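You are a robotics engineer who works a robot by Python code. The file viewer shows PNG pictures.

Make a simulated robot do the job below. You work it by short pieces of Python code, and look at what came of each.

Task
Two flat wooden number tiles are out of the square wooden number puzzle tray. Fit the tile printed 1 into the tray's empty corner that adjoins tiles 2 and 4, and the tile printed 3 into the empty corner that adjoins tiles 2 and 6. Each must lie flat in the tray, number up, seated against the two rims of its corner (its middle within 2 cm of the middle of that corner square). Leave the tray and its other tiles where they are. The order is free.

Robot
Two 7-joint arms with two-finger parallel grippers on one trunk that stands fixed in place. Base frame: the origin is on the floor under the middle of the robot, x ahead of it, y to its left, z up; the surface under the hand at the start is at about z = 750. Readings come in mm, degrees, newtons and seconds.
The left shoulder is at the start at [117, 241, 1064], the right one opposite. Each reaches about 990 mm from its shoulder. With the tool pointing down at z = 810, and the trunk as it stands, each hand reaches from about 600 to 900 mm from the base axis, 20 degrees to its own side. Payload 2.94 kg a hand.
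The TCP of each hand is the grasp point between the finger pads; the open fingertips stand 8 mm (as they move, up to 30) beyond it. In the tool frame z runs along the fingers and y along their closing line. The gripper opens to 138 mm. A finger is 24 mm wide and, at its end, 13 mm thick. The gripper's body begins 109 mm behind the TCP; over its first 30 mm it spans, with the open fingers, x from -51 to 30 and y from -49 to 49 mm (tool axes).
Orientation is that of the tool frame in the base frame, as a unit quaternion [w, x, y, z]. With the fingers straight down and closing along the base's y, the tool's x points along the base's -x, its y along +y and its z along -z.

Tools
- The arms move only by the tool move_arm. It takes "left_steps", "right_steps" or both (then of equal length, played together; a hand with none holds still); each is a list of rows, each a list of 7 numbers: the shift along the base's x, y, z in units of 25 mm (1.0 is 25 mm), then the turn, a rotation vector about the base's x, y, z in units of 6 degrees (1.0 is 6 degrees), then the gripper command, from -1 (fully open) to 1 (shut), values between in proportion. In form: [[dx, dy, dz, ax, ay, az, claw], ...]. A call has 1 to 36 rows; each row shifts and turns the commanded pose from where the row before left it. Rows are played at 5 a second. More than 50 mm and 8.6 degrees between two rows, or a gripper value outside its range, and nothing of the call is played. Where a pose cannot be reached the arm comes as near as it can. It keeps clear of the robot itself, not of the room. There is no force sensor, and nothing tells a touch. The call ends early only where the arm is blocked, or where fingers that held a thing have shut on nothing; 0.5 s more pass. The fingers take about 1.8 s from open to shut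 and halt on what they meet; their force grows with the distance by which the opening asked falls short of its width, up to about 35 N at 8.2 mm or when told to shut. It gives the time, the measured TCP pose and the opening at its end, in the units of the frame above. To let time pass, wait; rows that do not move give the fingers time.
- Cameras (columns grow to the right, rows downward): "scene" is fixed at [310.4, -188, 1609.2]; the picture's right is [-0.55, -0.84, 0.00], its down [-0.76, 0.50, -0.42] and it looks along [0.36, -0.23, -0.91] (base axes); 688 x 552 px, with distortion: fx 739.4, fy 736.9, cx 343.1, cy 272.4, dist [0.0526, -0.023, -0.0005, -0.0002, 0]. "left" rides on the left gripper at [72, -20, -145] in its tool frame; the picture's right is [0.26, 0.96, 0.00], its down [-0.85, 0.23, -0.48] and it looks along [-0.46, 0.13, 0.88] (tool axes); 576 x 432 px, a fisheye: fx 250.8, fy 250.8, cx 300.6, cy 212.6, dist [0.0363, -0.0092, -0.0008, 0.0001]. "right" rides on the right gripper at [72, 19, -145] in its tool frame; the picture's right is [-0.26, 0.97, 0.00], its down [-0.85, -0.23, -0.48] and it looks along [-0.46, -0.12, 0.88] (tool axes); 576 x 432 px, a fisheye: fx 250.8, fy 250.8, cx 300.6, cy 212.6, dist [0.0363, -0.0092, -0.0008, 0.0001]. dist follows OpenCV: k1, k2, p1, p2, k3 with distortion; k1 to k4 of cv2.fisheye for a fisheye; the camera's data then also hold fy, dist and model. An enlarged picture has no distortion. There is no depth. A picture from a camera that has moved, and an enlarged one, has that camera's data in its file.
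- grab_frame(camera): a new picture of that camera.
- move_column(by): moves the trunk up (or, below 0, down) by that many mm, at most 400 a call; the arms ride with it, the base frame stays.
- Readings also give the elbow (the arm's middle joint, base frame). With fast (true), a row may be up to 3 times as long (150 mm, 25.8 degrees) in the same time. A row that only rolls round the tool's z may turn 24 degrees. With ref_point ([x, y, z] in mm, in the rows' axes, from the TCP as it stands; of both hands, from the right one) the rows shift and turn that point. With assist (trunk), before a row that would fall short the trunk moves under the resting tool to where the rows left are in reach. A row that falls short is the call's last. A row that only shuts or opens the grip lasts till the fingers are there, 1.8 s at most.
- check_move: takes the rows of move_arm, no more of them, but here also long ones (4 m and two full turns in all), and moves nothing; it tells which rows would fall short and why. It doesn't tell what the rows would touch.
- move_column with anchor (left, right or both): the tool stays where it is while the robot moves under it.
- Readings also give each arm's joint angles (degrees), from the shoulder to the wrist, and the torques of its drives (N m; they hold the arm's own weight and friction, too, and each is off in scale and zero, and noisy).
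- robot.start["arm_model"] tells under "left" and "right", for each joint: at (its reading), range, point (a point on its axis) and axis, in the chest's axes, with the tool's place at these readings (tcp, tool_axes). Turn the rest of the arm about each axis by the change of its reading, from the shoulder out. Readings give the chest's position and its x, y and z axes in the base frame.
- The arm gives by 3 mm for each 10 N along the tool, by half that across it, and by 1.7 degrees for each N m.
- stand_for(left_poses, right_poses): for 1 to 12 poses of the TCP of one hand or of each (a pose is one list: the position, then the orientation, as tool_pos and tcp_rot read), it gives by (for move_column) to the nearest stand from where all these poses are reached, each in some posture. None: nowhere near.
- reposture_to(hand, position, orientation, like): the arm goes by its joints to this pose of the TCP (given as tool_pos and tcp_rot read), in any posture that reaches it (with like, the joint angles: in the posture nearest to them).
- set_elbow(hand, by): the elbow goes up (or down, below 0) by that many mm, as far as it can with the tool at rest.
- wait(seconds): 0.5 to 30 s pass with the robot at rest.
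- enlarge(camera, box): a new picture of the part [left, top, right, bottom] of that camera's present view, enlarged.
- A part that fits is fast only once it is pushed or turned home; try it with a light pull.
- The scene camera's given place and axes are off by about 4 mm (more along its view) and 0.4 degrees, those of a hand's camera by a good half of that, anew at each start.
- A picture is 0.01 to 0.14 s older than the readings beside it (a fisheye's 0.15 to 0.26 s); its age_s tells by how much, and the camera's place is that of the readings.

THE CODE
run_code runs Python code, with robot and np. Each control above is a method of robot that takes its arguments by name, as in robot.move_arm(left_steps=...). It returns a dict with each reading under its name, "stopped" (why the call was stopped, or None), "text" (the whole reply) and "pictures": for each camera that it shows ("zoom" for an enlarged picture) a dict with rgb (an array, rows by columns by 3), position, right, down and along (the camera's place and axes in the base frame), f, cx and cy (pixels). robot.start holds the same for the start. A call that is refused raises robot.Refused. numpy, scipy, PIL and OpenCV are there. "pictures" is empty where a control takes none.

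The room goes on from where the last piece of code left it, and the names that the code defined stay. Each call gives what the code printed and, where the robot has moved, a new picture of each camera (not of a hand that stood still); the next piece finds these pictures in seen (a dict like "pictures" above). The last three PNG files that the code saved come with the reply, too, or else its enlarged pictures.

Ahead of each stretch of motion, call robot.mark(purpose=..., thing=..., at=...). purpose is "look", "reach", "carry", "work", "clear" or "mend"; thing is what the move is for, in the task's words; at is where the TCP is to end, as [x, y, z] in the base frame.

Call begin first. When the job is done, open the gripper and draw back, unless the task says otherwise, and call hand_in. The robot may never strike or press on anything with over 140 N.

Request:
begin()

```text
The code runs in /workdir/runs/start0.
t: 0.0
left_tool_pos: [504.7, -80.6, 1007.4]
left_tcp_rot: [0.0, 0.001, 1.0, 0.0]
left_grip_width: 137.9
left_joint angles: [104.4, 26.6, -46.1, 105.4, 103.3, -115.0, 104.8]
left_joint torques: [28.61, 3.38, 11.48, -0.39, -0.99, -0.34, -0.25]
left_elbow: [490.0, 245.3, 1111.7]
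right_tool_pos: [444.7, -560.8, 959.5]
right_tcp_rot: [-0.001, -0.001, 1.0, 0.0]
right_grip_width: 138.1
right_joint angles: [33.4, 132.2, -26.3, 113.6, 127.5, -75.8, 10.9]
right_joint torques: [8.2, 16.98, 10.23, -5.42, -1.11, 0.23, 0.01]
right_elbow: [91.3, -535.2, 1283.1]
trunk travel left (down, up): [-217.0, 517.0]
chest position: [71.9, -0.3, 1046.7]
chest axes: [[0.9802, 0.0001, -0.198], [0.0, 1.0, 0.0004], [0.198, -0.0004, 0.9802]]
at 0 s; pictures: scene, right, left
```

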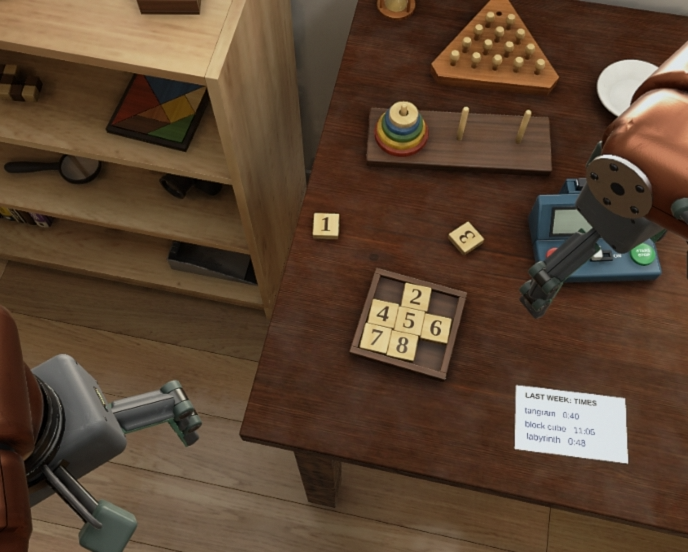

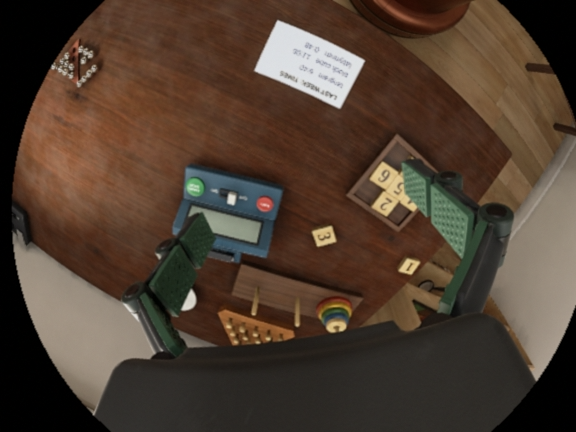

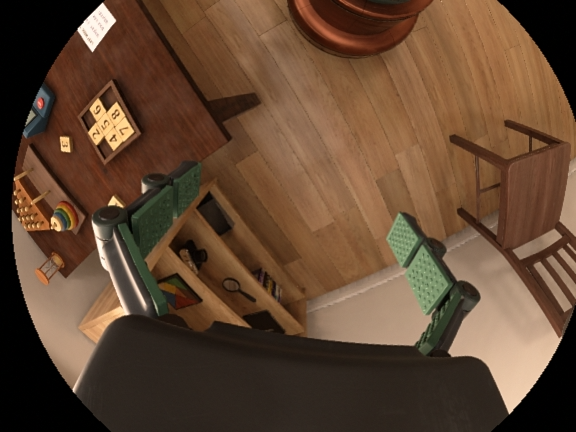

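```python
from PIL import Image
import cv2
s=robot.start
print(s.keys())
for k,p in s['pictures'].items():
    print(k,{a:b for a,b in p.items() if a!='rgb'})
print(s['arm_model'])
z1=robot.enlarge(camera='scene',box=[335,255,480,390])
z2=robot.enlarge(camera='scene',box=[290,195,365,255])
z3=robot.enlarge(camera='scene',box=[430,208,505,268])
for i,z in enumerate([z1,z2,z3]):
    p=z['pictures']['zoom']
    print({a:b for a,b in p.items() if a!='rgb'},p['rgb'].shape)
    Image.fromarray(p['rgb']).save(f'z{i}.png')
```

```text
dict_keys(['stopped', 'text', 't', 'left_tool_pos', 'left_tcp_rot', 'left_grip_width', 'left_joint angles', 'left_joint torques', 'left_elbow', 'right_tool_pos', 'right_tcp_rot', 'right_grip_width', 'right_joint angles', 'right_joint torques', 'right_elbow', 'trunk travel left (down, up)', 'chest position', 'chest axes', 'pictures', 'arm_model'])
scene {'position': array([ 310.4, -188. , 1609.2]), 'right': array([-0.5469, -0.8372,  0.    ]), 'down': array([-0.7581,  0.4953, -0.4242]), 'along': array([ 0.3551, -0.232 , -0.9056]), 'f': 739.4, 'cx': 343.1, 'cy': 272.4, 'fy': 736.9, 'dist': array([ 0.0526, -0.023 , -0.0005, -0.0002,  0.    ]), 'model': 'radial', 'age_s': 0.058}
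right {'position': array([ 373.6, -542.7, 1104.5]), 'right': array([ 2.609e-01,  9.654e-01, -8.000e-04]), 'down': array([ 0.8493, -0.2292,  0.4755]), 'along': array([ 0.4588, -0.1248, -0.8798]), 'f': 250.8, 'cx': 300.6, 'cy': 212.6, 'fy': 250.8, 'dist': array([ 0.0363, -0.0092, -0.0008,  0.0001]), 'model': 'fisheye', 'age_s': 0.201}
left {'position': array([ 432. ,  -99.1, 1151. ]), 'right': array([-0.261 ,  0.9653,  0.001 ]), 'down': array([0.8498, 0.2293, 0.4745]), 'along': array([ 0.4578,  0.1247, -0.8802]), 'f': 250.8, 'cx': 300.6, 'cy': 212.6, 'fy': 250.8, 'dist': array([ 0.0363, -0.0092, -0.0008,  0.0001]), 'model': 'fisheye', 'age_s': 0.205}
{'left': {'at': [104.4, 26.62, -46.06, 105.37, 103.29, -115.0, 104.76], 'range': [[-66.0, 170.0], [-23.0, 147.0], [-147.0, 147.0], [2.0, 144.0], [-164.0, 164.0], [-115.0, 115.0], [-172.0, 172.0]], 'point': [[19.6, 175.3, 0.0], [40.8, 241.2, 26.1], [148.1, 250.7, 57.9], [396.6, 244.6, 146.7], [391.1, 142.8, 200.0], [380.4, -79.8, 299.2], [391.2, -79.8, 245.3]], 'axis': [[0.0, -0.9555, -0.2952], [-0.2491, -0.2859, 0.9253], [-0.9554, -0.084, -0.2831], [0.2895, -0.4565, -0.8413], [0.3097, 0.8763, -0.369], [-0.948, 0.2545, -0.1911], [-0.1975, 0.0003, 0.9803]], 'slides': [False, False, False, False, False, False, False], 'tcp': [431.1, -79.9, 47.3], 'tool_axes': [[-0.9803, -0.0002, -0.1975], [-0.0001, 1.0, -0.0004], [0.1975, -0.0003, -0.9803]]}, 'right': {'at': [33.43, 132.21, -26.28, 113.63, 127.48, -75.8, 10.94], 'range': [[-66.0, 170.0], [-23.0, 147.0], [-147.0, 147.0], [2.0, 144.0], [-164.0, 164.0], [-115.0, 115.0], [-172.0, 172.0]], 'point': [[19.6, -174.5, 0.2], [31.6, -247.4, 3.6], [5.4, -332.9, 71.6], [-25.0, -536.5, 236.8], [89.1, -540.0, 251.2], [331.9, -561.0, 241.5], [342.8, -561.0, 187.6]], 'axis': [[-0.0002, -0.9552, 0.2959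], [-0.8344, -0.1629, -0.5265], [-0.2333, -0.7611, 0.6052], [-0.0782, 0.6351, 0.7685], [0.9815, 0.1842, -0.0523], [0.1863, -0.9817, 0.0384], [0.1978, -0.0008, -0.9802]], 'slides': [False, False, False, False, False, False, False], 'tcp': [382.8, -561.2, -10.5], 'tool_axes': [[-0.9802, -0.0004, -0.1978], [-0.0002, 1.0, -0.0009], [0.1978, -0.0008, -0.9802]]}}
{'position': array([ 310.4, -188. , 1609.2]), 'right': array([-0.5469, -0.8372,  0.    ]), 'down': array([-0.7581,  0.4953, -0.4242]), 'along': array([ 0.3551, -0.232 , -0.9056]), 'f': 2992.1, 'cx': 83.8, 'cy': 70.7, 'age_s': 0.058} (548, 688, 3)
{'position': array([ 310.4, -188. , 1609.2]), 'right': array([-0.5469, -0.8372,  0.    ]), 'down': array([-0.7581,  0.4953, -0.4242]), 'along': array([ 0.3551, -0.232 , -0.9056]), 'f': 6728.1, 'cx': 485.6, 'cy': 706.2, 'age_s': 0.058} (548, 688, 3)
{'position': array([ 310.4, -188. , 1609.2]), 'right': array([-0.5469, -0.8372,  0.    ]), 'down': array([-0.7581,  0.4953, -0.4242]), 'along': array([ 0.3551, -0.232 , -0.9056]), 'f': 6737.1, 'cx': -787.4, 'cy': 587.8, 'age_s': 0.058} (548, 688, 3)
at 0 s; pictures: z0.png, z1.png, z2.png
```

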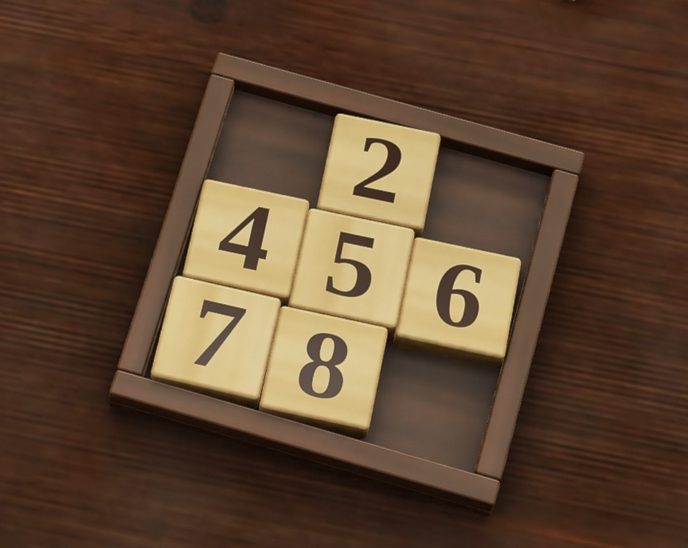

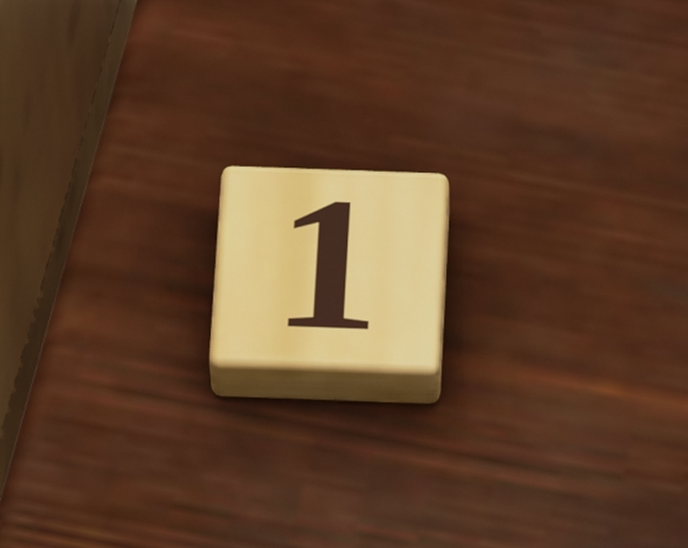

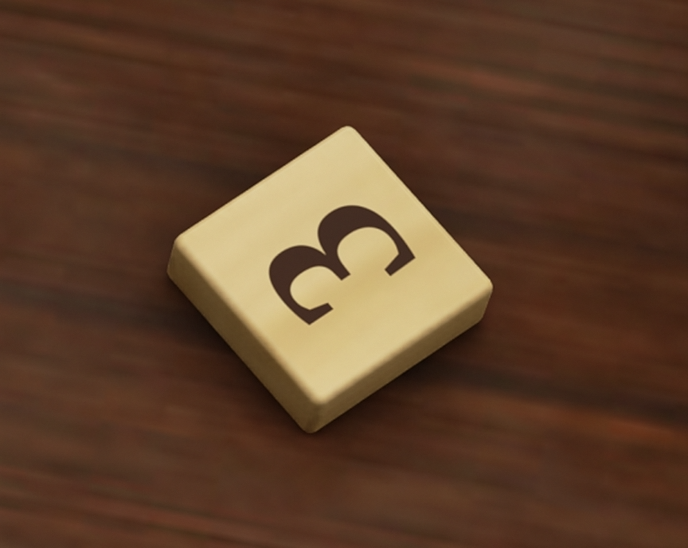

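```python
Z={'tray':z1['pictures']['zoom'],'t1':z2['pictures']['zoom'],'t3':z3['pictures']['zoom']}
def zoom(name,cam,box):
    p=robot.enlarge(camera=cam,box=box)['pictures']['zoom']
    Z[name]=p
    Image.fromarray(p['rgb']).save(name+'.png')
    print(name,{a:b for a,b in p.items() if a!='rgb'},p['rgb'].shape)
    return p
zoom('rtray','right',[335,125,455,235])
zoom('ltray','left',[60,72,160,172])
zoom('rt','right',[300,205,430,295])
```

```text
rtray {'position': array([ 373.6, -542.7, 1104.5]), 'right': array([ 2.609e-01,  9.654e-01, -8.000e-04]), 'down': array([ 0.8493, -0.2292,  0.4755]), 'along': array([ 0.4588, -0.1248, -0.8798]), 'f': 975.9, 'cx': -135.1, 'cy': 440.2, 'age_s': 0.201} (576, 576, 3)
ltray {'position': array([ 432. ,  -99.1, 1151. ]), 'right': array([-0.261 ,  0.9653,  0.001 ]), 'down': array([0.8498, 0.2293, 0.4745]), 'along': array([ 0.4578,  0.1247, -0.8802]), 'f': 581.8, 'cx': 939.9, 'cy': 615.2, 'age_s': 0.205} (576, 576, 3)
rt {'position': array([ 373.6, -542.7, 1104.5]), 'right': array([ 2.609e-01,  9.654e-01, -8.000e-04]), 'down': array([ 0.8493, -0.2292,  0.4755]), 'along': array([ 0.4588, -0.1248, -0.8798]), 'f': 984.2, 'cx': 2.3, 'cy': 121.6, 'age_s': 0.201} (576, 576, 3)
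at 0 s; pictures: rtray.png, ltray.png, rt.png
```

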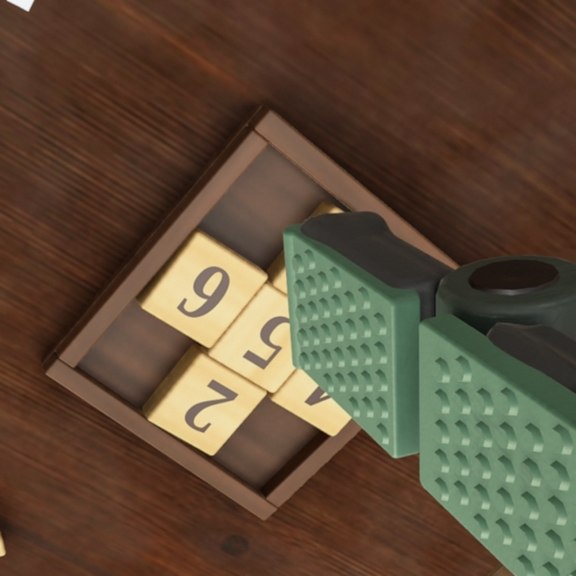

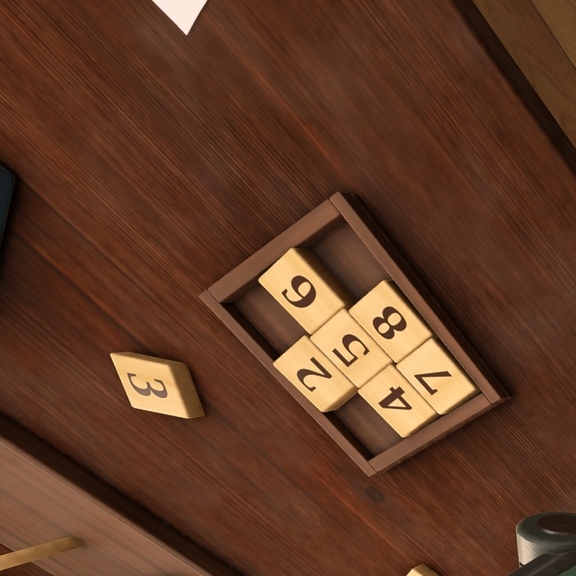

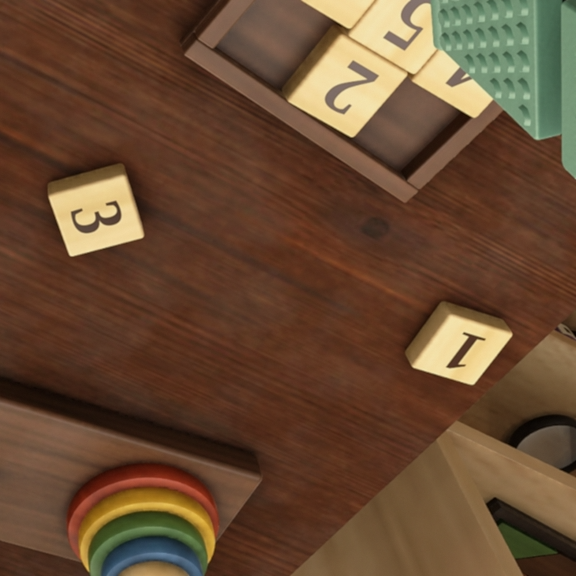

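```python
np.set_printoptions(precision=1,suppress=True,linewidth=150)
def ray(p,u,v):
    if p.get('model')=='fisheye':
        K=np.array([[p['f'],0,p['cx']],[0,p['fy'],p['cy']],[0,0,1]])
        x,y=cv2.fisheye.undistortPoints(np.array([[[u,v]]],float),K,np.array(p['dist']))[0,0]
    elif p.get('model')=='radial':
        K=np.array([[p['f'],0,p['cx']],[0,p['fy'],p['cy']],[0,0,1]])
        x,y=cv2.undistortPoints(np.array([[[u,v]]],float),K,np.array(p['dist']))[0,0]
    else:
        x,y=(u-p['cx'])/p['f'],(v-p['cy'])/p['f']
    d=p['right']*x+p['down']*y+p['along']
    return np.array(p['position']),d/np.linalg.norm(d)
def onz(p,u,v,z):
    o,d=ray(p,u,v); return o+d*(z-o[2])/d[2]
def tri(*obs):
    A=np.zeros((3,3));b=np.zeros(3);rs=[]
    for n,u,v in obs:
        o,d=ray(Z[n],u,v);M=np.eye(3)-np.outer(d,d);A+=M;b+=M@o;rs.append((o,M))
    X=np.linalg.solve(A,b)
    return X,np.array([np.linalg.norm(M@(X-o)) for o,M in rs])
def proj(p,X):
    d=np.array(X)-p['position']
    return np.stack([p['cx']+p['f']*(d@p['right'])/(d@p['along']),p['cy']+p['f']*(d@p['down'])/(d@p['along'])],-1)
print('rim c1',tri(('tray',219,52),('rtray',265,519),('ltray',368,476)))
print('rim c3',tri(('tray',584,152),('rtray',46,373),('ltray',199,295)))
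print('rim c9',tri(('tray',495,505),('rtray',270,110),('ltray',338,192)))
print('rim c7',tri(('tray',109,393),('ltray',502,398)))
print('2 TL',tri(('tray',337,113),('rtray',213,456),('ltray',322,412)))
print('2 TR',tri(('tray',441,134),('rtray',147,418),('ltray',274,363)))
print('6 TR',tri(('tray',521,258),('rtray',140,305),('ltray',258,279)))
print('6 BR',tri(('tray',505,358),('rtray',199,231),('ltray',292,248)))
print('4 TL',tri(('tray',204,179),('rtray',334,436),('ltray',403,438)))
print('t1',tri(('t1',223,165),('rt',474,385)),tri(('t1',450,174),('rt',410,366)),tri(('t1',442,372),('rt',449,313)),tri(('t1',209,363),('rt',513,334)))
print('t3',tri(('t3',349,123),('rt',144,237),('ltray',132,407)),tri(('t3',495,284),('rt',70,256)),tri(('t3',349,123),('rt',70,256),('ltray',132,407)))
for z in (755,760,765):
    print(z,[onz(Z['t3'],*uv,z) for uv in [(349,123),(495,284),(318,405),(172,240)]])
    print(z,[onz(Z['rt'],*uv,z) for uv in [(70,256),(49,193),(126,174),(144,237)]])
```

```text
rim c1 (array([ 627.5, -441.5,  765.4]), array([4.1, 1.3, 3.1]))
rim c3 (array([ 538.8, -517.1,  764.2]), array([4.5, 2. , 2.7]))
rim c9 (array([ 463.5, -427.8,  764.1]), array([4.6, 1.6, 3.1]))
rim c7 (array([ 554. , -354. ,  758.2]), array([3., 3.]))
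2 TL (array([ 590. , -459.8,  767.5]), array([4.4, 1.8, 3. ]))
2 TR (array([ 567. , -482.8,  766.3]), array([4.5, 1.9, 2.8]))
6 TR (array([ 520.3, -479.3,  766.3]), array([4.1, 1.5, 2.6]))
6 BR (array([ 497.8, -455.9,  767.1]), array([4.8, 1.6, 3.3]))
4 TL (array([ 593.9, -413.1,  767.3]), array([4.1, 1.4, 3. ]))
t1 (array([ 732.8, -419.2,  769.7]), array([1.2, 1.2])) (array([ 714.3, -446. ,  769.1]), array([1.4, 1.4])) (array([ 688.2, -427.6,  768.9]), array([1.5, 1.5])) (array([ 707.7, -401. ,  768.5]), array([1.6, 1.6]))
t3 (array([ 606.7, -555.5,  787.5]), array([13.4,  8.5,  7.2])) (array([ 572.9, -566.9,  817.1]), array([10.5, 10.5])) (array([ 619.9, -580.4,  762.4]), array([5. , 2. , 3.3]))
755 [array([ 617.6, -585.1,  755. ]), array([ 585.2, -586.6,  755. ]), array([ 583.6, -553.7,  755. ]), array([ 616.2, -552.2,  755. ])]
755 [array([ 627.8, -581.2,  755. ]), array([ 593.9, -582.2,  755. ]), array([ 593.1, -549.1,  755. ]), array([ 626.3, -548.1,  755. ])]
760 [array([ 615.8, -582.8,  760. ]), array([ 583.6, -584.3,  760. ]), array([ 582. , -551.6,  760. ]), array([ 614.4, -550.1,  760. ])]
760 [array([ 624.2, -580.6,  760. ]), array([ 590.7, -581.7,  760. ]), array([ 590., -549.,  760.]), array([ 622.7, -548. ,  760. ])]
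765 [array([ 614. , -580.5,  765. ]), array([ 582., -582.,  765.]), array([ 580.4, -549.4,  765. ]), array([ 612.6, -547.9,  765. ])]
765 [array([ 620.5, -580.1,  765. ]), array([ 587.6, -581.1,  765. ]), array([ 586.9, -548.9,  765. ]), array([ 619.1, -547.9,  765. ])]
at 0 s; pictures: none, as the robot has not moved
```

```python
from scipy.spatial.transform import Rotation as Rot
from scipy.ndimage import map_coordinates
def rect(p,c,ang,z,half,res=8,grid=10):
    a=np.radians(ang);up=np.array([np.cos(a),np.sin(a),0]);rt=np.array([np.sin(a),-np.cos(a),0])
    n=int(2*half*res)
    g=(np.arange(n)+0.0)/res-half
    U,V=np.meshgrid(g,-g)
    X=np.array([c[0],c[1],z])+U[...,None]*rt+V[...,None]*up
    uv=proj(p,X).astype(np.float32)
    im=cv2.remap(p['rgb'],uv[...,0],uv[...,1],cv2.INTER_CUBIC)
    return im
zoom('tray2','scene',[346,266,472,382])
c=np.mean([onz(Z['tray'],*uv,764) for uv in [(219,52),(584,152),(495,505),(109,393)]],0)
print(c,[onz(Z['tray'],*uv,764) for uv in [(219,52),(584,152),(495,505),(109,393)]])
im=rect(Z['tray2'],c,-49.5,764,65)
Image.fromarray(((im/255.)**0.7*255).astype(np.uint8)).save('r.png')
zoom('ltray2','left',[76,78,146,166])
```

```text
tray2 {'position': array([ 310.4, -188. , 1609.2]), 'right': array([-0.5, -0.8,  0. ]), 'down': array([-0.8,  0.5, -0.4]), 'along': array([ 0.4, -0.2, -0.9]), 'f': 3484.1, 'cx': 33.7, 'cy': 30.2, 'age_s': 0.058} (548, 688, 3)
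[ 541.7 -435.8  764. ] [array([ 624.1, -443.5,  764. ]), array([ 534.4, -518.4,  764. ]), array([ 458.9, -428.5,  764. ]), array([ 549.3, -353. ,  764. ])]
ltray2 {'position': array([ 432. ,  -99.1, 1151. ]), 'right': array([-0.3,  1. ,  0. ]), 'down': array([0.8, 0.2, 0.5]), 'along': array([ 0.5,  0.1, -0.9]), 'f': 847.2, 'cx': 1174.3, 'cy': 729.9, 'age_s': 0.205} (576, 576, 3)
at 0 s; pictures: tray2.png, r.png, ltray2.png
```

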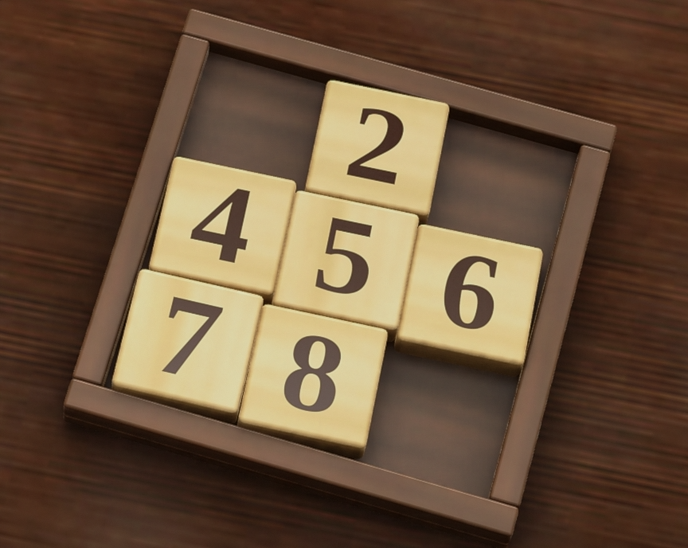

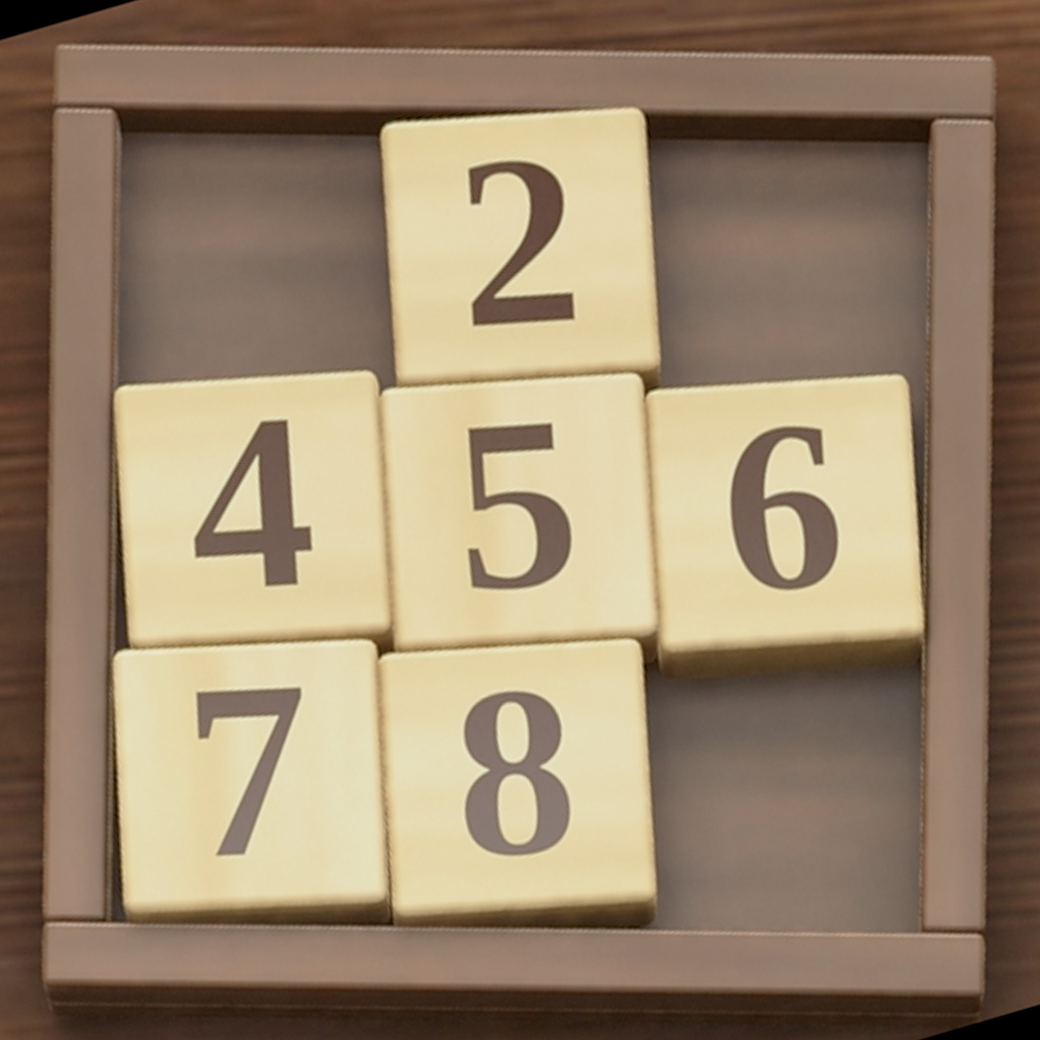

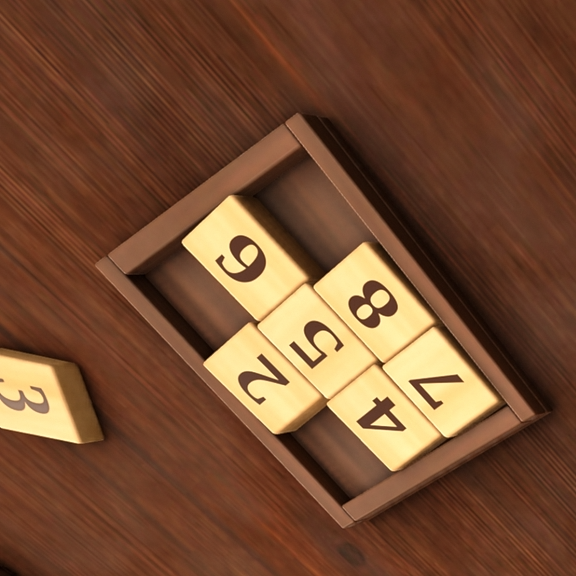

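```python
def zq(name,cam,box):
    p=robot.enlarge(camera=cam,box=box)['pictures']['zoom'];p['cam']=cam;Z[name]=p;return p
zq('s_wide','scene',[280,190,540,398]);zq('s_top','scene',[358,262,472,353])
zq('l_t3','left',[48,126,84,162]);zq('r0_t3','right',[296,208,352,264]);zq('r0_tray','right',[344,150,430,236]);zq('r0_t1','right',[385,242,433,290])
S=s['pictures']['scene']
b=onz(S,268,318,0);print('shelf foot',b)
for z in (800,850,900,950,1000): print(z,onz(S,218,78,z))
print('timer',onz(S,530,280,750),onz(S,530,215,750),'hanoi',onz(S,367,166,750),onz(S,551,174,750),onz(S,403,103,830))
def Rm(q): return Rot.from_quat([q[1],q[2],q[3],q[0]])
R0=Rot.from_matrix(np.diag([-1.,1,-1]))
def Ryaw(psi): return Rot.from_euler('z',psi,degrees=True)*R0
def claw(w): return 1-2*w/138.
def longrows(p,R,wps):
    rows=[]
    for q,Q in wps:
        rows.append(list((np.array(q)-p)/25)+list((Q*R.inv()).as_rotvec(degrees=True)/6)+[0.3]);p=np.array(q,float);R=Q
    return rows
last=s
p=np.array(s['right_tool_pos']);R=Rm(s['right_tcp_rot'])
r=robot.check_move(right_steps=longrows(p,R,[([603,-565,830],Ryaw(-2)),([603,-565,787],Ryaw(-2)),([603,-565,830],Ryaw(-2)),([540,-482,825],Ryaw(-137)),([540,-482,796],Ryaw(-137)),([540,-482,830],Ryaw(-137)),([712,-424,825],Ryaw(-126)),([712,-424,787],Ryaw(-126)),([712,-424,825],Ryaw(-126)),([592,-440,825],Ryaw(-137)),([592,-440,796],Ryaw(-137))]))
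print(r['text'])
```

```text
shelf foot [ 938.5 -389.     0. ]
800 [ 968.6 -413.2  800. ]
850 [ 927.9 -399.3  850. ]
900 [ 887.2 -385.4  900. ]
950 [ 846.6 -371.5  950. ]
1000 [ 805.9 -357.6 1000. ]
timer [ 508.2 -601.4  750. ] [ 582.3 -661.9  750. ] hanoi [ 765.  -524.2  750. ] [ 616.7 -726.3  750. ] [ 777.5 -586.2  830. ]
every row is in reach
at 0 s; pictures: scene, 013_zoom.png, 014_zoom.png, 015_zoom.png
```

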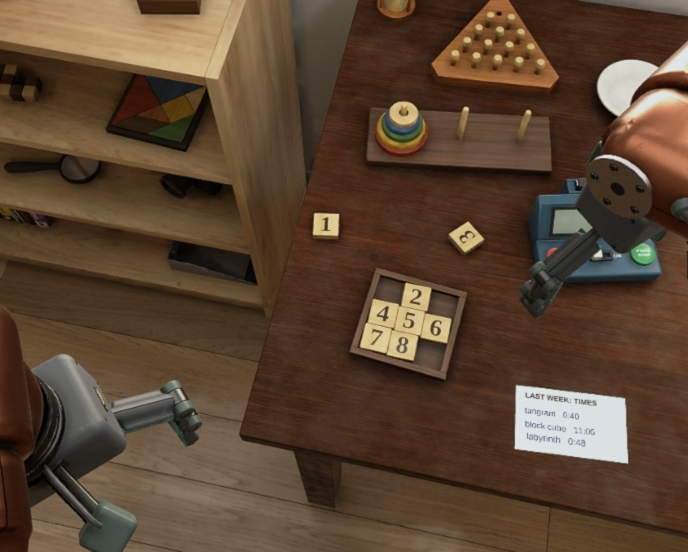

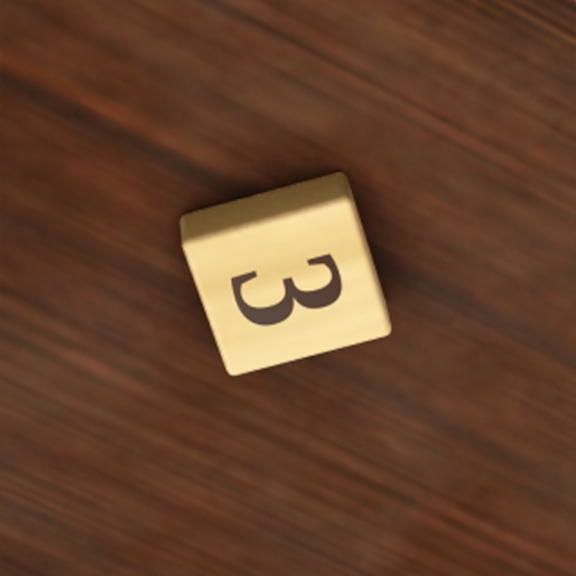

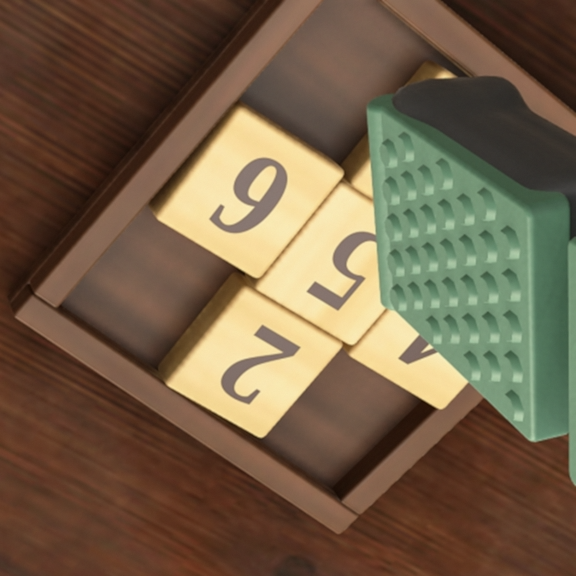

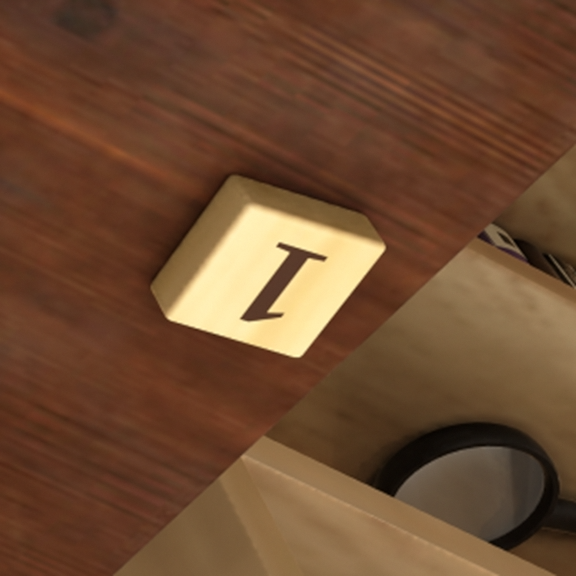

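```python
from scipy.spatial.transform import Slerp
cmd={'p':np.array(s['right_tool_pos'],float),'R':Rm(s['right_tcp_rot']),'c':-1.0}
def play(poses):
    global last
    rows=[];p,R=cmd['p'],cmd['R']
    for q,Q,c in poses:
        rows.append([float(x) for x in list((np.array(q)-p)/25)+list((Q*R.inv()).as_rotvec(degrees=True)/6)+[c]]);p=np.array(q,float);R=Q
    last=robot.move_arm(right_steps=rows)
    cmd.update(p=p,R=R,c=c)
    rep();return last
def rep():
    R=Rm(last['right_tcp_rot'])
    print('stopped',last['stopped'],'cmd',cmd['p'],'pos',last['right_tool_pos'],'rot err',np.round((R*cmd['R'].inv()).as_rotvec(degrees=True),2).tolist(),'w',last['right_grip_width'])
    print('q',last['right_joint angles'],'tau',last['right_joint torques'],'left',last['left_tool_pos'])
def ease(t): return t*t*(3-2*t)
def seg(p1,R1,c1,n,start=None,cfrac=1.0):
    p0,R0_,c0=start if start else (cmd['p'],cmd['R'],cmd['c'])
    rv=(R1*R0_.inv()).as_rotvec();out=[]
    for i in range(1,n+1):
        e=ease(i/n)
        out.append((p0+(np.array(p1)-p0)*e,Rot.from_rotvec(rv*e)*R0_,c0+(c1-c0)*min(1,i/n/cfrac)))
    return out
robot.mark(purpose='reach',thing='tile printed 3',at=[604,-564,820])
play(seg([604,-564,820],Ryaw(2.3),claw(46),11,cfrac=0.7))
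```

```text
stopped None cmd [ 604. -564.  820.] pos [604.2, -564.7, 818.7] rot err [-0.11, -0.12, -0.35] w 46.3
q [45.7, 81.3, -22.9, 93.9, 85.6, -99.6, 18.6] tau [15.89, 19.46, 12.98, 2.33, -1.04, 0.27, 0.0] left [504.6, -81.0, 1007.6]
at 3 s; pictures: scene, right
```

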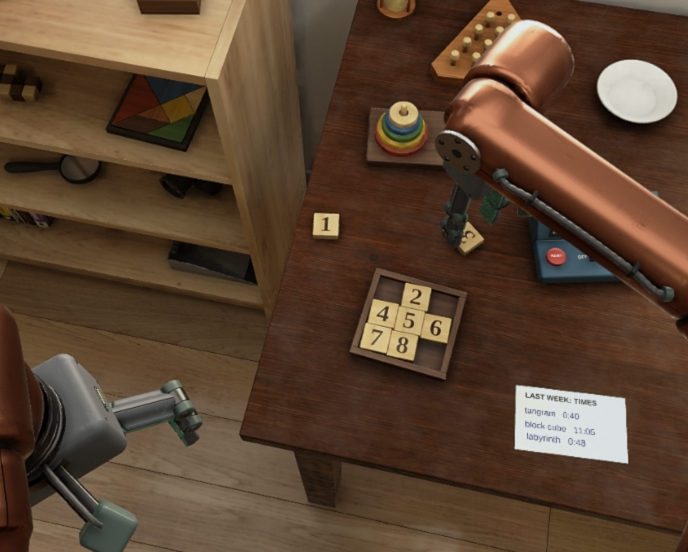

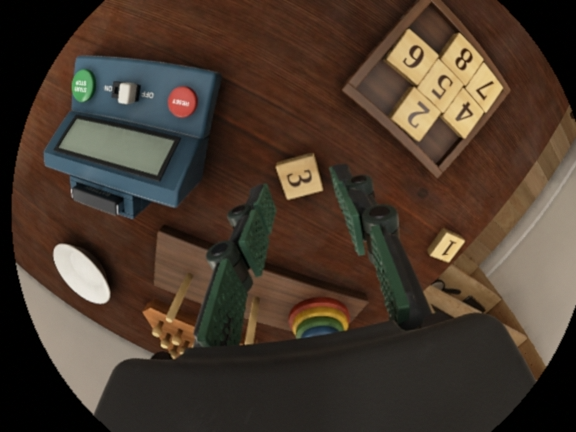

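```python
POSE={}
def zq(name,cam,box,save=False,g=0.75):
    p=robot.enlarge(camera=cam,box=box)['pictures']['zoom'];p['cam']=cam;Z[name]=p
    p['tcp']=np.array(last['right_tool_pos']);p['R']=Rm(last['right_tcp_rot'])
    if save: show(name,g=g)
    return p
def show(name,g=0.75,k=1,fn=None):
    im=((Z[name]['rgb']/255.)**g*255).astype(np.uint8)
    if k!=1: im=cv2.resize(im,None,fx=k,fy=k,interpolation=cv2.INTER_CUBIC)
    Image.fromarray(im).save((fn or name)+'.png')
zq('r1_tray','right',[338,0,514,180]);zq('r1_top','right',[340,30,495,180]);zq('r1_t1','right',[420,220,474,274]);zq('r1_t3','right',[262,140,338,216])
zq('r1_f','right',[225,125,385,285],True,0.6)
zq('l1_f','left',[35,118,90,173],True,0.6)
zq('s1_f','scene',[425,185,520,261],True,0.6)
```

```text
at 3 s; pictures: r1_f.png, l1_f.png, s1_f.png
```

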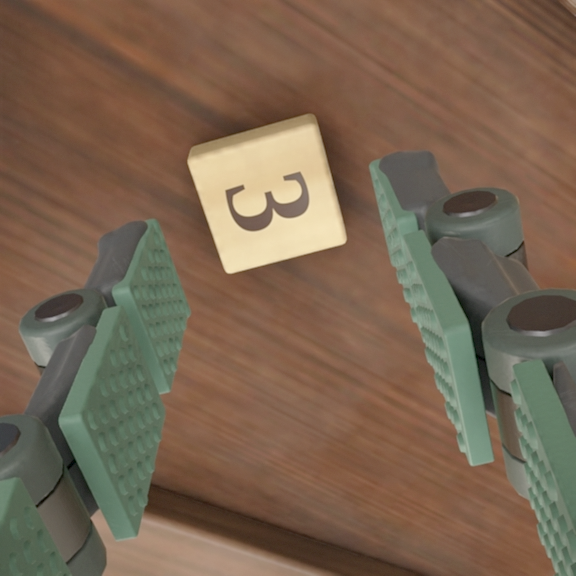

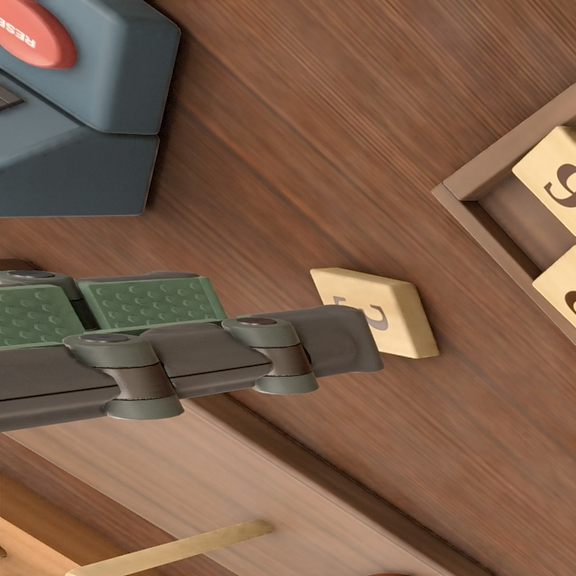

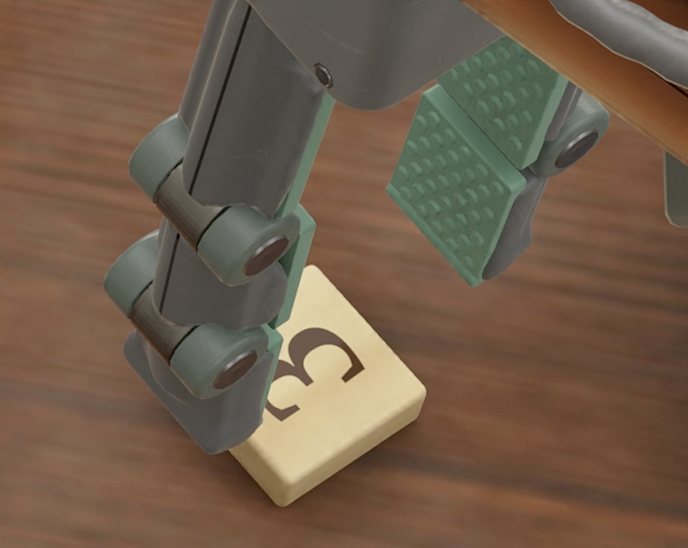

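```python
from scipy.optimize import least_squares
from scipy import ndimage as ndi
np.set_printoptions(precision=2,suppress=True,linewidth=170)
for n in ('tray','tray2','t1','t3'): Z[n]['cam']='scene'
for n in ('ltray','ltray2'): Z[n]['cam']='left'
for n in ('rtray','rt'): Z[n]['cam']='right'
def digit(name,X0,dbg=None):
    p=Z[name];X=np.array(X0,float);res=10;half=16
    for it in range(3):
        im=rect(p,X,0,X[2],half,res)
        g=im[...,:2].astype(float).mean(2)
        n=g.shape[0];mid=g[n//2-100:n//2+100,n//2-100:n//2+100]
        hi=np.percentile(mid,70);lo=np.percentile(mid,4)
        lab,k=ndi.label(ndi.binary_dilation(g<(hi+lo)/2,iterations=3))
        best=None
        for j in range(1,k+1):
            m=lab==j
            if m.sum()<1500: continue
            cy,cx=ndi.center_of_mass(m)
            edge=m[0].sum()+m[-1].sum()+m[:,0].sum()+m[:,-1].sum()
            sc=np.hypot(cy-n/2,cx-n/2)+edge*3
            if best is None or sc<best[0]: best=(sc,m)
        m=best[1]&(g<(hi+lo)/2)
        cy,cx=ndi.center_of_mass(m)
        X=X+np.array([-(cy/res-half),-(cx/res-half),0])
    if dbg is not None:
        im=im.copy();im[m]=[255,0,0];dbg.append(cv2.resize(im,(110,110)))
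    return proj(p,X)
a=np.radians(-50.2);UP=np.array([np.cos(a),np.sin(a),0]);RT=np.array([np.sin(a),-np.cos(a),0])
C0=np.array([544.5,-434.5,767])
P0={str(k):C0+33.2*(((k-1)%3-1)*RT+(1-(k-1)//3)*UP) for k in (2,4,5,6,7,8)}
P0['1']=np.array([714,-425,763.]);P0['3']=np.array([602,-565,763.])
views={'tray2':'245678','t1':'1','t3':'3','ltray2':'245678','l_t3':'3','r0_tray':'26','r0_t3':'3','r0_t1':'1','r1_tray':'245678','r1_t3':'3','r1_t1':'1'}
OBS=[];dbg=[]
for v,ks in views.items():
    for k in ks: OBS.append((v,k,digit(v,P0[k],dbg),1.0))
def sheet(dbg,fn='dbg.png',w=9):
    d=list(dbg)
    while len(d)%w: d.append(np.zeros_like(d[0]))
    Image.fromarray(np.vstack([np.hstack(d[i:i+w]) for i in range(0,len(d),w)])).save(fn)
sheet(dbg)
def axes(p):
    A=np.stack([p['right'],p['down'],p['along']],1);u,_,vt=np.linalg.svd(A);return u@vt
def pkey(p): return (p['cam'],)+tuple(np.round(p['position'],1))
def corr(p,m,e=None):
    A=axes(p);d=m if e is None else m+e
    B=A@Rot.from_rotvec(np.radians(d[3:])).as_matrix()
    q=dict(p);q.update(position=p['position']+A@d[:3],right=B[:,0],down=B[:,1],along=B[:,2]);return q
def BA(verbose=True):
    global M,E,P
    keys=sorted({pkey(Z[o[0]]) for o in OBS if Z[o[0]]['cam']!='scene'});pts=sorted({o[1] for o in OBS});cams=['scene','left','right']
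    def unpack(x):
        M={c:x[6*i:6*i+6] for i,c in enumerate(cams)};E={k:x[18+6*i:24+6*i] for i,k in enumerate(keys)};o=18+6*len(keys)
        return M,E,{k:x[o+3*i:o+3*i+3] for i,k in enumerate(pts)}
    def f(x,raw=False):
        M,E,P=unpack(x);r=[];cc={}
        for v,k,uv,w in OBS:
            if v not in cc: cc[v]=corr(Z[v],M[Z[v]['cam']],E.get(pkey(Z[v])))
            o,d=ray(cc[v],*uv);e=np.cross(d,P[k]-o)
            r.append(e if raw else e*w/0.08)
        if raw: return np.linalg.norm(r,axis=1)
        r.append(M['scene']/[3,3,5,.3,.3,.3]);r+= [M[c]/[1.7,1.7,2.5,.17,.17,.17] for c in cams[1:]]
        r+=[E[k]/[.25,.25,.25,.04,.04,.04] for k in keys]
        return np.concatenate(r)
    x0=np.concatenate([np.zeros(18+6*len(keys))]+[P0[k] for k in pts])
    so=least_squares(f,x0);M,E,P=unpack(so.x)
    sd=unpack(np.sqrt(np.diag(np.linalg.inv(so.jac.T@so.jac))))
    if verbose:
        print('res',f(so.x,True));print(M);print(list(E.values()))
        for k in pts: print(k,P[k],sd[2][k])
def CZ(n):
    p=Z[n];return corr(p,M[p['cam']],E.get(pkey(p)))
BA()
zq('r1_fl','right',[240,175,300,235],True,0.55);zq('r1_fr','right',[315,155,375,215],True,0.55)
```

```text
res [0.02 0.03 0.06 0.   0.04 0.03 0.   0.03 0.02 0.04 0.02 0.   0.04 0.03 0.01 0.05 0.01 0.01 0.03 0.07 0.06 0.08 0.01 0.07 0.06 0.04 0.03]
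{'scene': array([-0.64, -0.9 ,  0.95,  0.26, -0.17, -0.27]), 'left': array([-0.77,  0.11, -1.22, -0.01, -0.18,  0.05]), 'right': array([ 0.8 , -0.52,  0.81, -0.13, -0.19,  0.14])}
[array([-0.02,  0.  , -0.01, -0.  , -0.01,  0.  ]), array([-0.19,  0.12, -0.04, -0.03, -0.02,  0.01]), array([ 0.21, -0.13,  0.05,  0.03,  0.01,  0.  ])]
1 [ 718.73 -423.53  764.67] [1.53 1.38 1.94]
2 [ 568.32 -460.69  769.89] [1.44 1.37 1.86]
3 [ 605.95 -566.03  765.26] [1.51 1.44 1.91]
4 [ 571.76 -414.85  769.74] [1.43 1.34 1.86]
5 [ 547.73 -436.14  769.84] [1.43 1.36 1.85]
6 [ 522.61 -456.58  770.03] [1.43 1.37 1.84]
7 [ 553.56 -391.52  769.56] [1.42 1.33 1.86]
8 [ 526.47 -410.6   769.77] [1.41 1.34 1.85]
at 3 s; pictures: dbg.png, r1_fl.png, r1_fr.png
```

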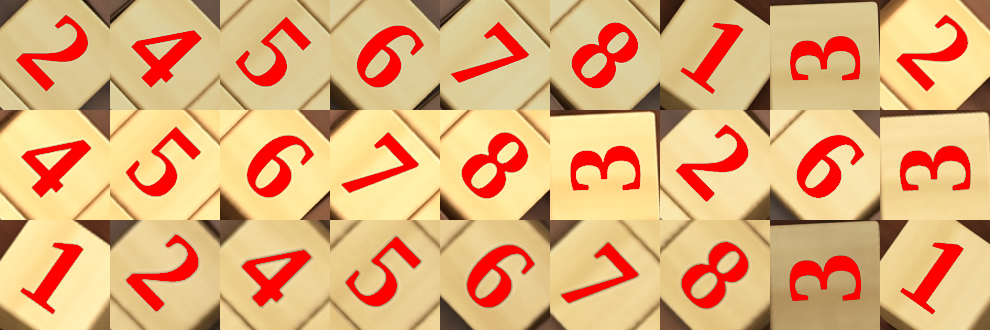

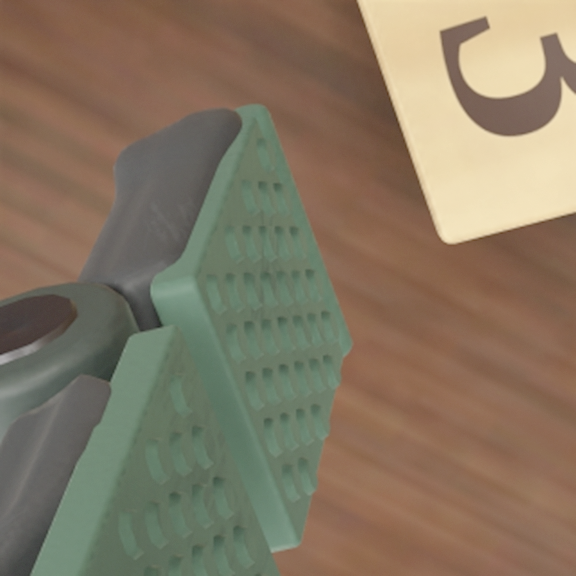

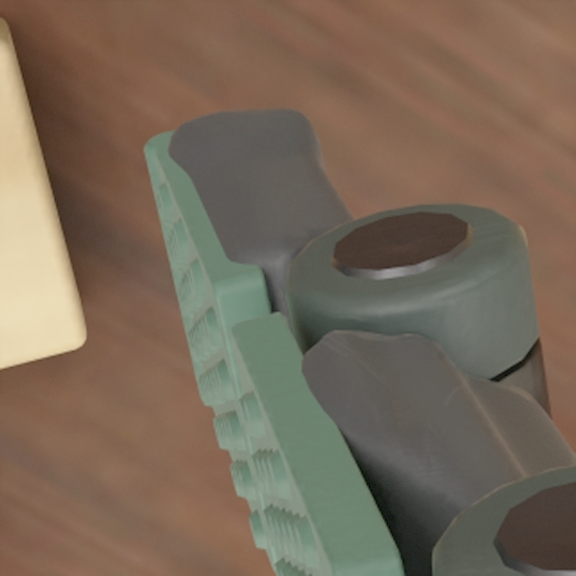

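```python
def tri(*obs):
    A=np.zeros((3,3));b=np.zeros(3);rs=[]
    for n,u,v in obs:
        o,d=ray(CZ(n),u,v);Mx=np.eye(3)-np.outer(d,d);A+=Mx;b+=Mx@o;rs.append((o,Mx))
    X=np.linalg.solve(A,b)
    return X,np.array([np.linalg.norm(Mx@(X-o)) for o,Mx in rs])
def tool(X,n): return Z[n]['R'].inv().apply(X-Z[n]['tcp'])
for nm,o in {'near tip':[('r1_fl',265,105),('s1_f',474,287),('l1_f',207,277)],'far tip':[('r1_fl',353,347),('s1_f',387,189)],
 'near up':[('r1_fl',190,280),('s1_f',512,192),('l1_f',79,286)],'far up':[('r1_fl',301,544),('s1_f',424,93),('l1_f',101,330)],
 'cap+':[('r1_fr',402,238),('s1_f',236,370),('l1_f',257,321)],'cap-':[('r1_f',59,307),('s1_f',577,148),('l1_f',27,274)]}.items():
    X,r=tri(*o);print(nm,X,r,tool(X,'r1_f'))
def gray(im): return im[...,:2].astype(np.float32).mean(2)
def sweep(n1,n2,c,half,zs,res=3,ang=0):
    out=[]
    for z in zs:
        ims=[]
        for n in (n1,n2):
            g=np.log(gray(rect(CZ(n),c,ang,z,half,res))+5);g=ndi.gaussian_filter(g,1)-ndi.gaussian_filter(g,8);ims.append(g.ravel())
        out.append(np.corrcoef(*ims)[0,1])
    i=np.argmax(out);return zs[i],out[i]
zs=np.arange(748,760,0.2)
print('table',sweep('s_wide','rt',(645,-470),22,zs),sweep('ltray','rt',(635,-500),20,zs),sweep('ltray','r1_tray',(590,-520),14,zs))
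ims=[rect(CZ('r1_t3'),(606,-566),2.3,765.26,25,10),rect(CZ('t3'),(606,-566),2.3,765.26,25,10),rect(CZ('l_t3'),(606,-566),2.3,765.26,25,10)]
Image.fromarray(np.hstack(ims)).save('r.png')
C0=np.array([547.3,-436,769.8])
im=rect(CZ('r1_tray'),C0,-50.2,769.8,65);Image.fromarray(((im/255.)**0.7*255).astype(np.uint8)).save('r2.png')
im=rect(CZ('tray2'),C0,-50.2,769.8,65);Image.fromarray(((im/255.)**0.7*255).astype(np.uint8)).save('r3.png')
```

```text
near tip [ 591.99 -588.03  794.22] [0.34 0.47 0.15] [ 13.04 -22.85  24.5 ]
far tip [ 614.64 -586.19  797.27] [0.07 0.07] [ -9.66 -21.79  21.49]
near up [ 591.6  -588.42  828.72] [0.43 0.67 1.  ] [ 13.38 -23.3  -10.  ]
far up [ 611.08 -586.18  831.6 ] [1.19 2.16 3.26] [ -6.17 -21.73 -12.85]
cap+ [ 588.43 -527.46  830.32] [0.29 0.46 0.45] [ 14.47  37.73 -11.72]
cap- [ 590.94 -600.87  831.67] [0.24 0.32 0.43] [ 14.45 -35.73 -12.92]
table (np.float64(755.0000000000016), np.float64(0.4825211697343514)) (np.float64(753.6000000000013), np.float64(0.9721978970366447)) (np.float64(753.6000000000013), np.float64(0.12411357739617211))
at 3 s; pictures: r.png, r2.png, r3.png
```

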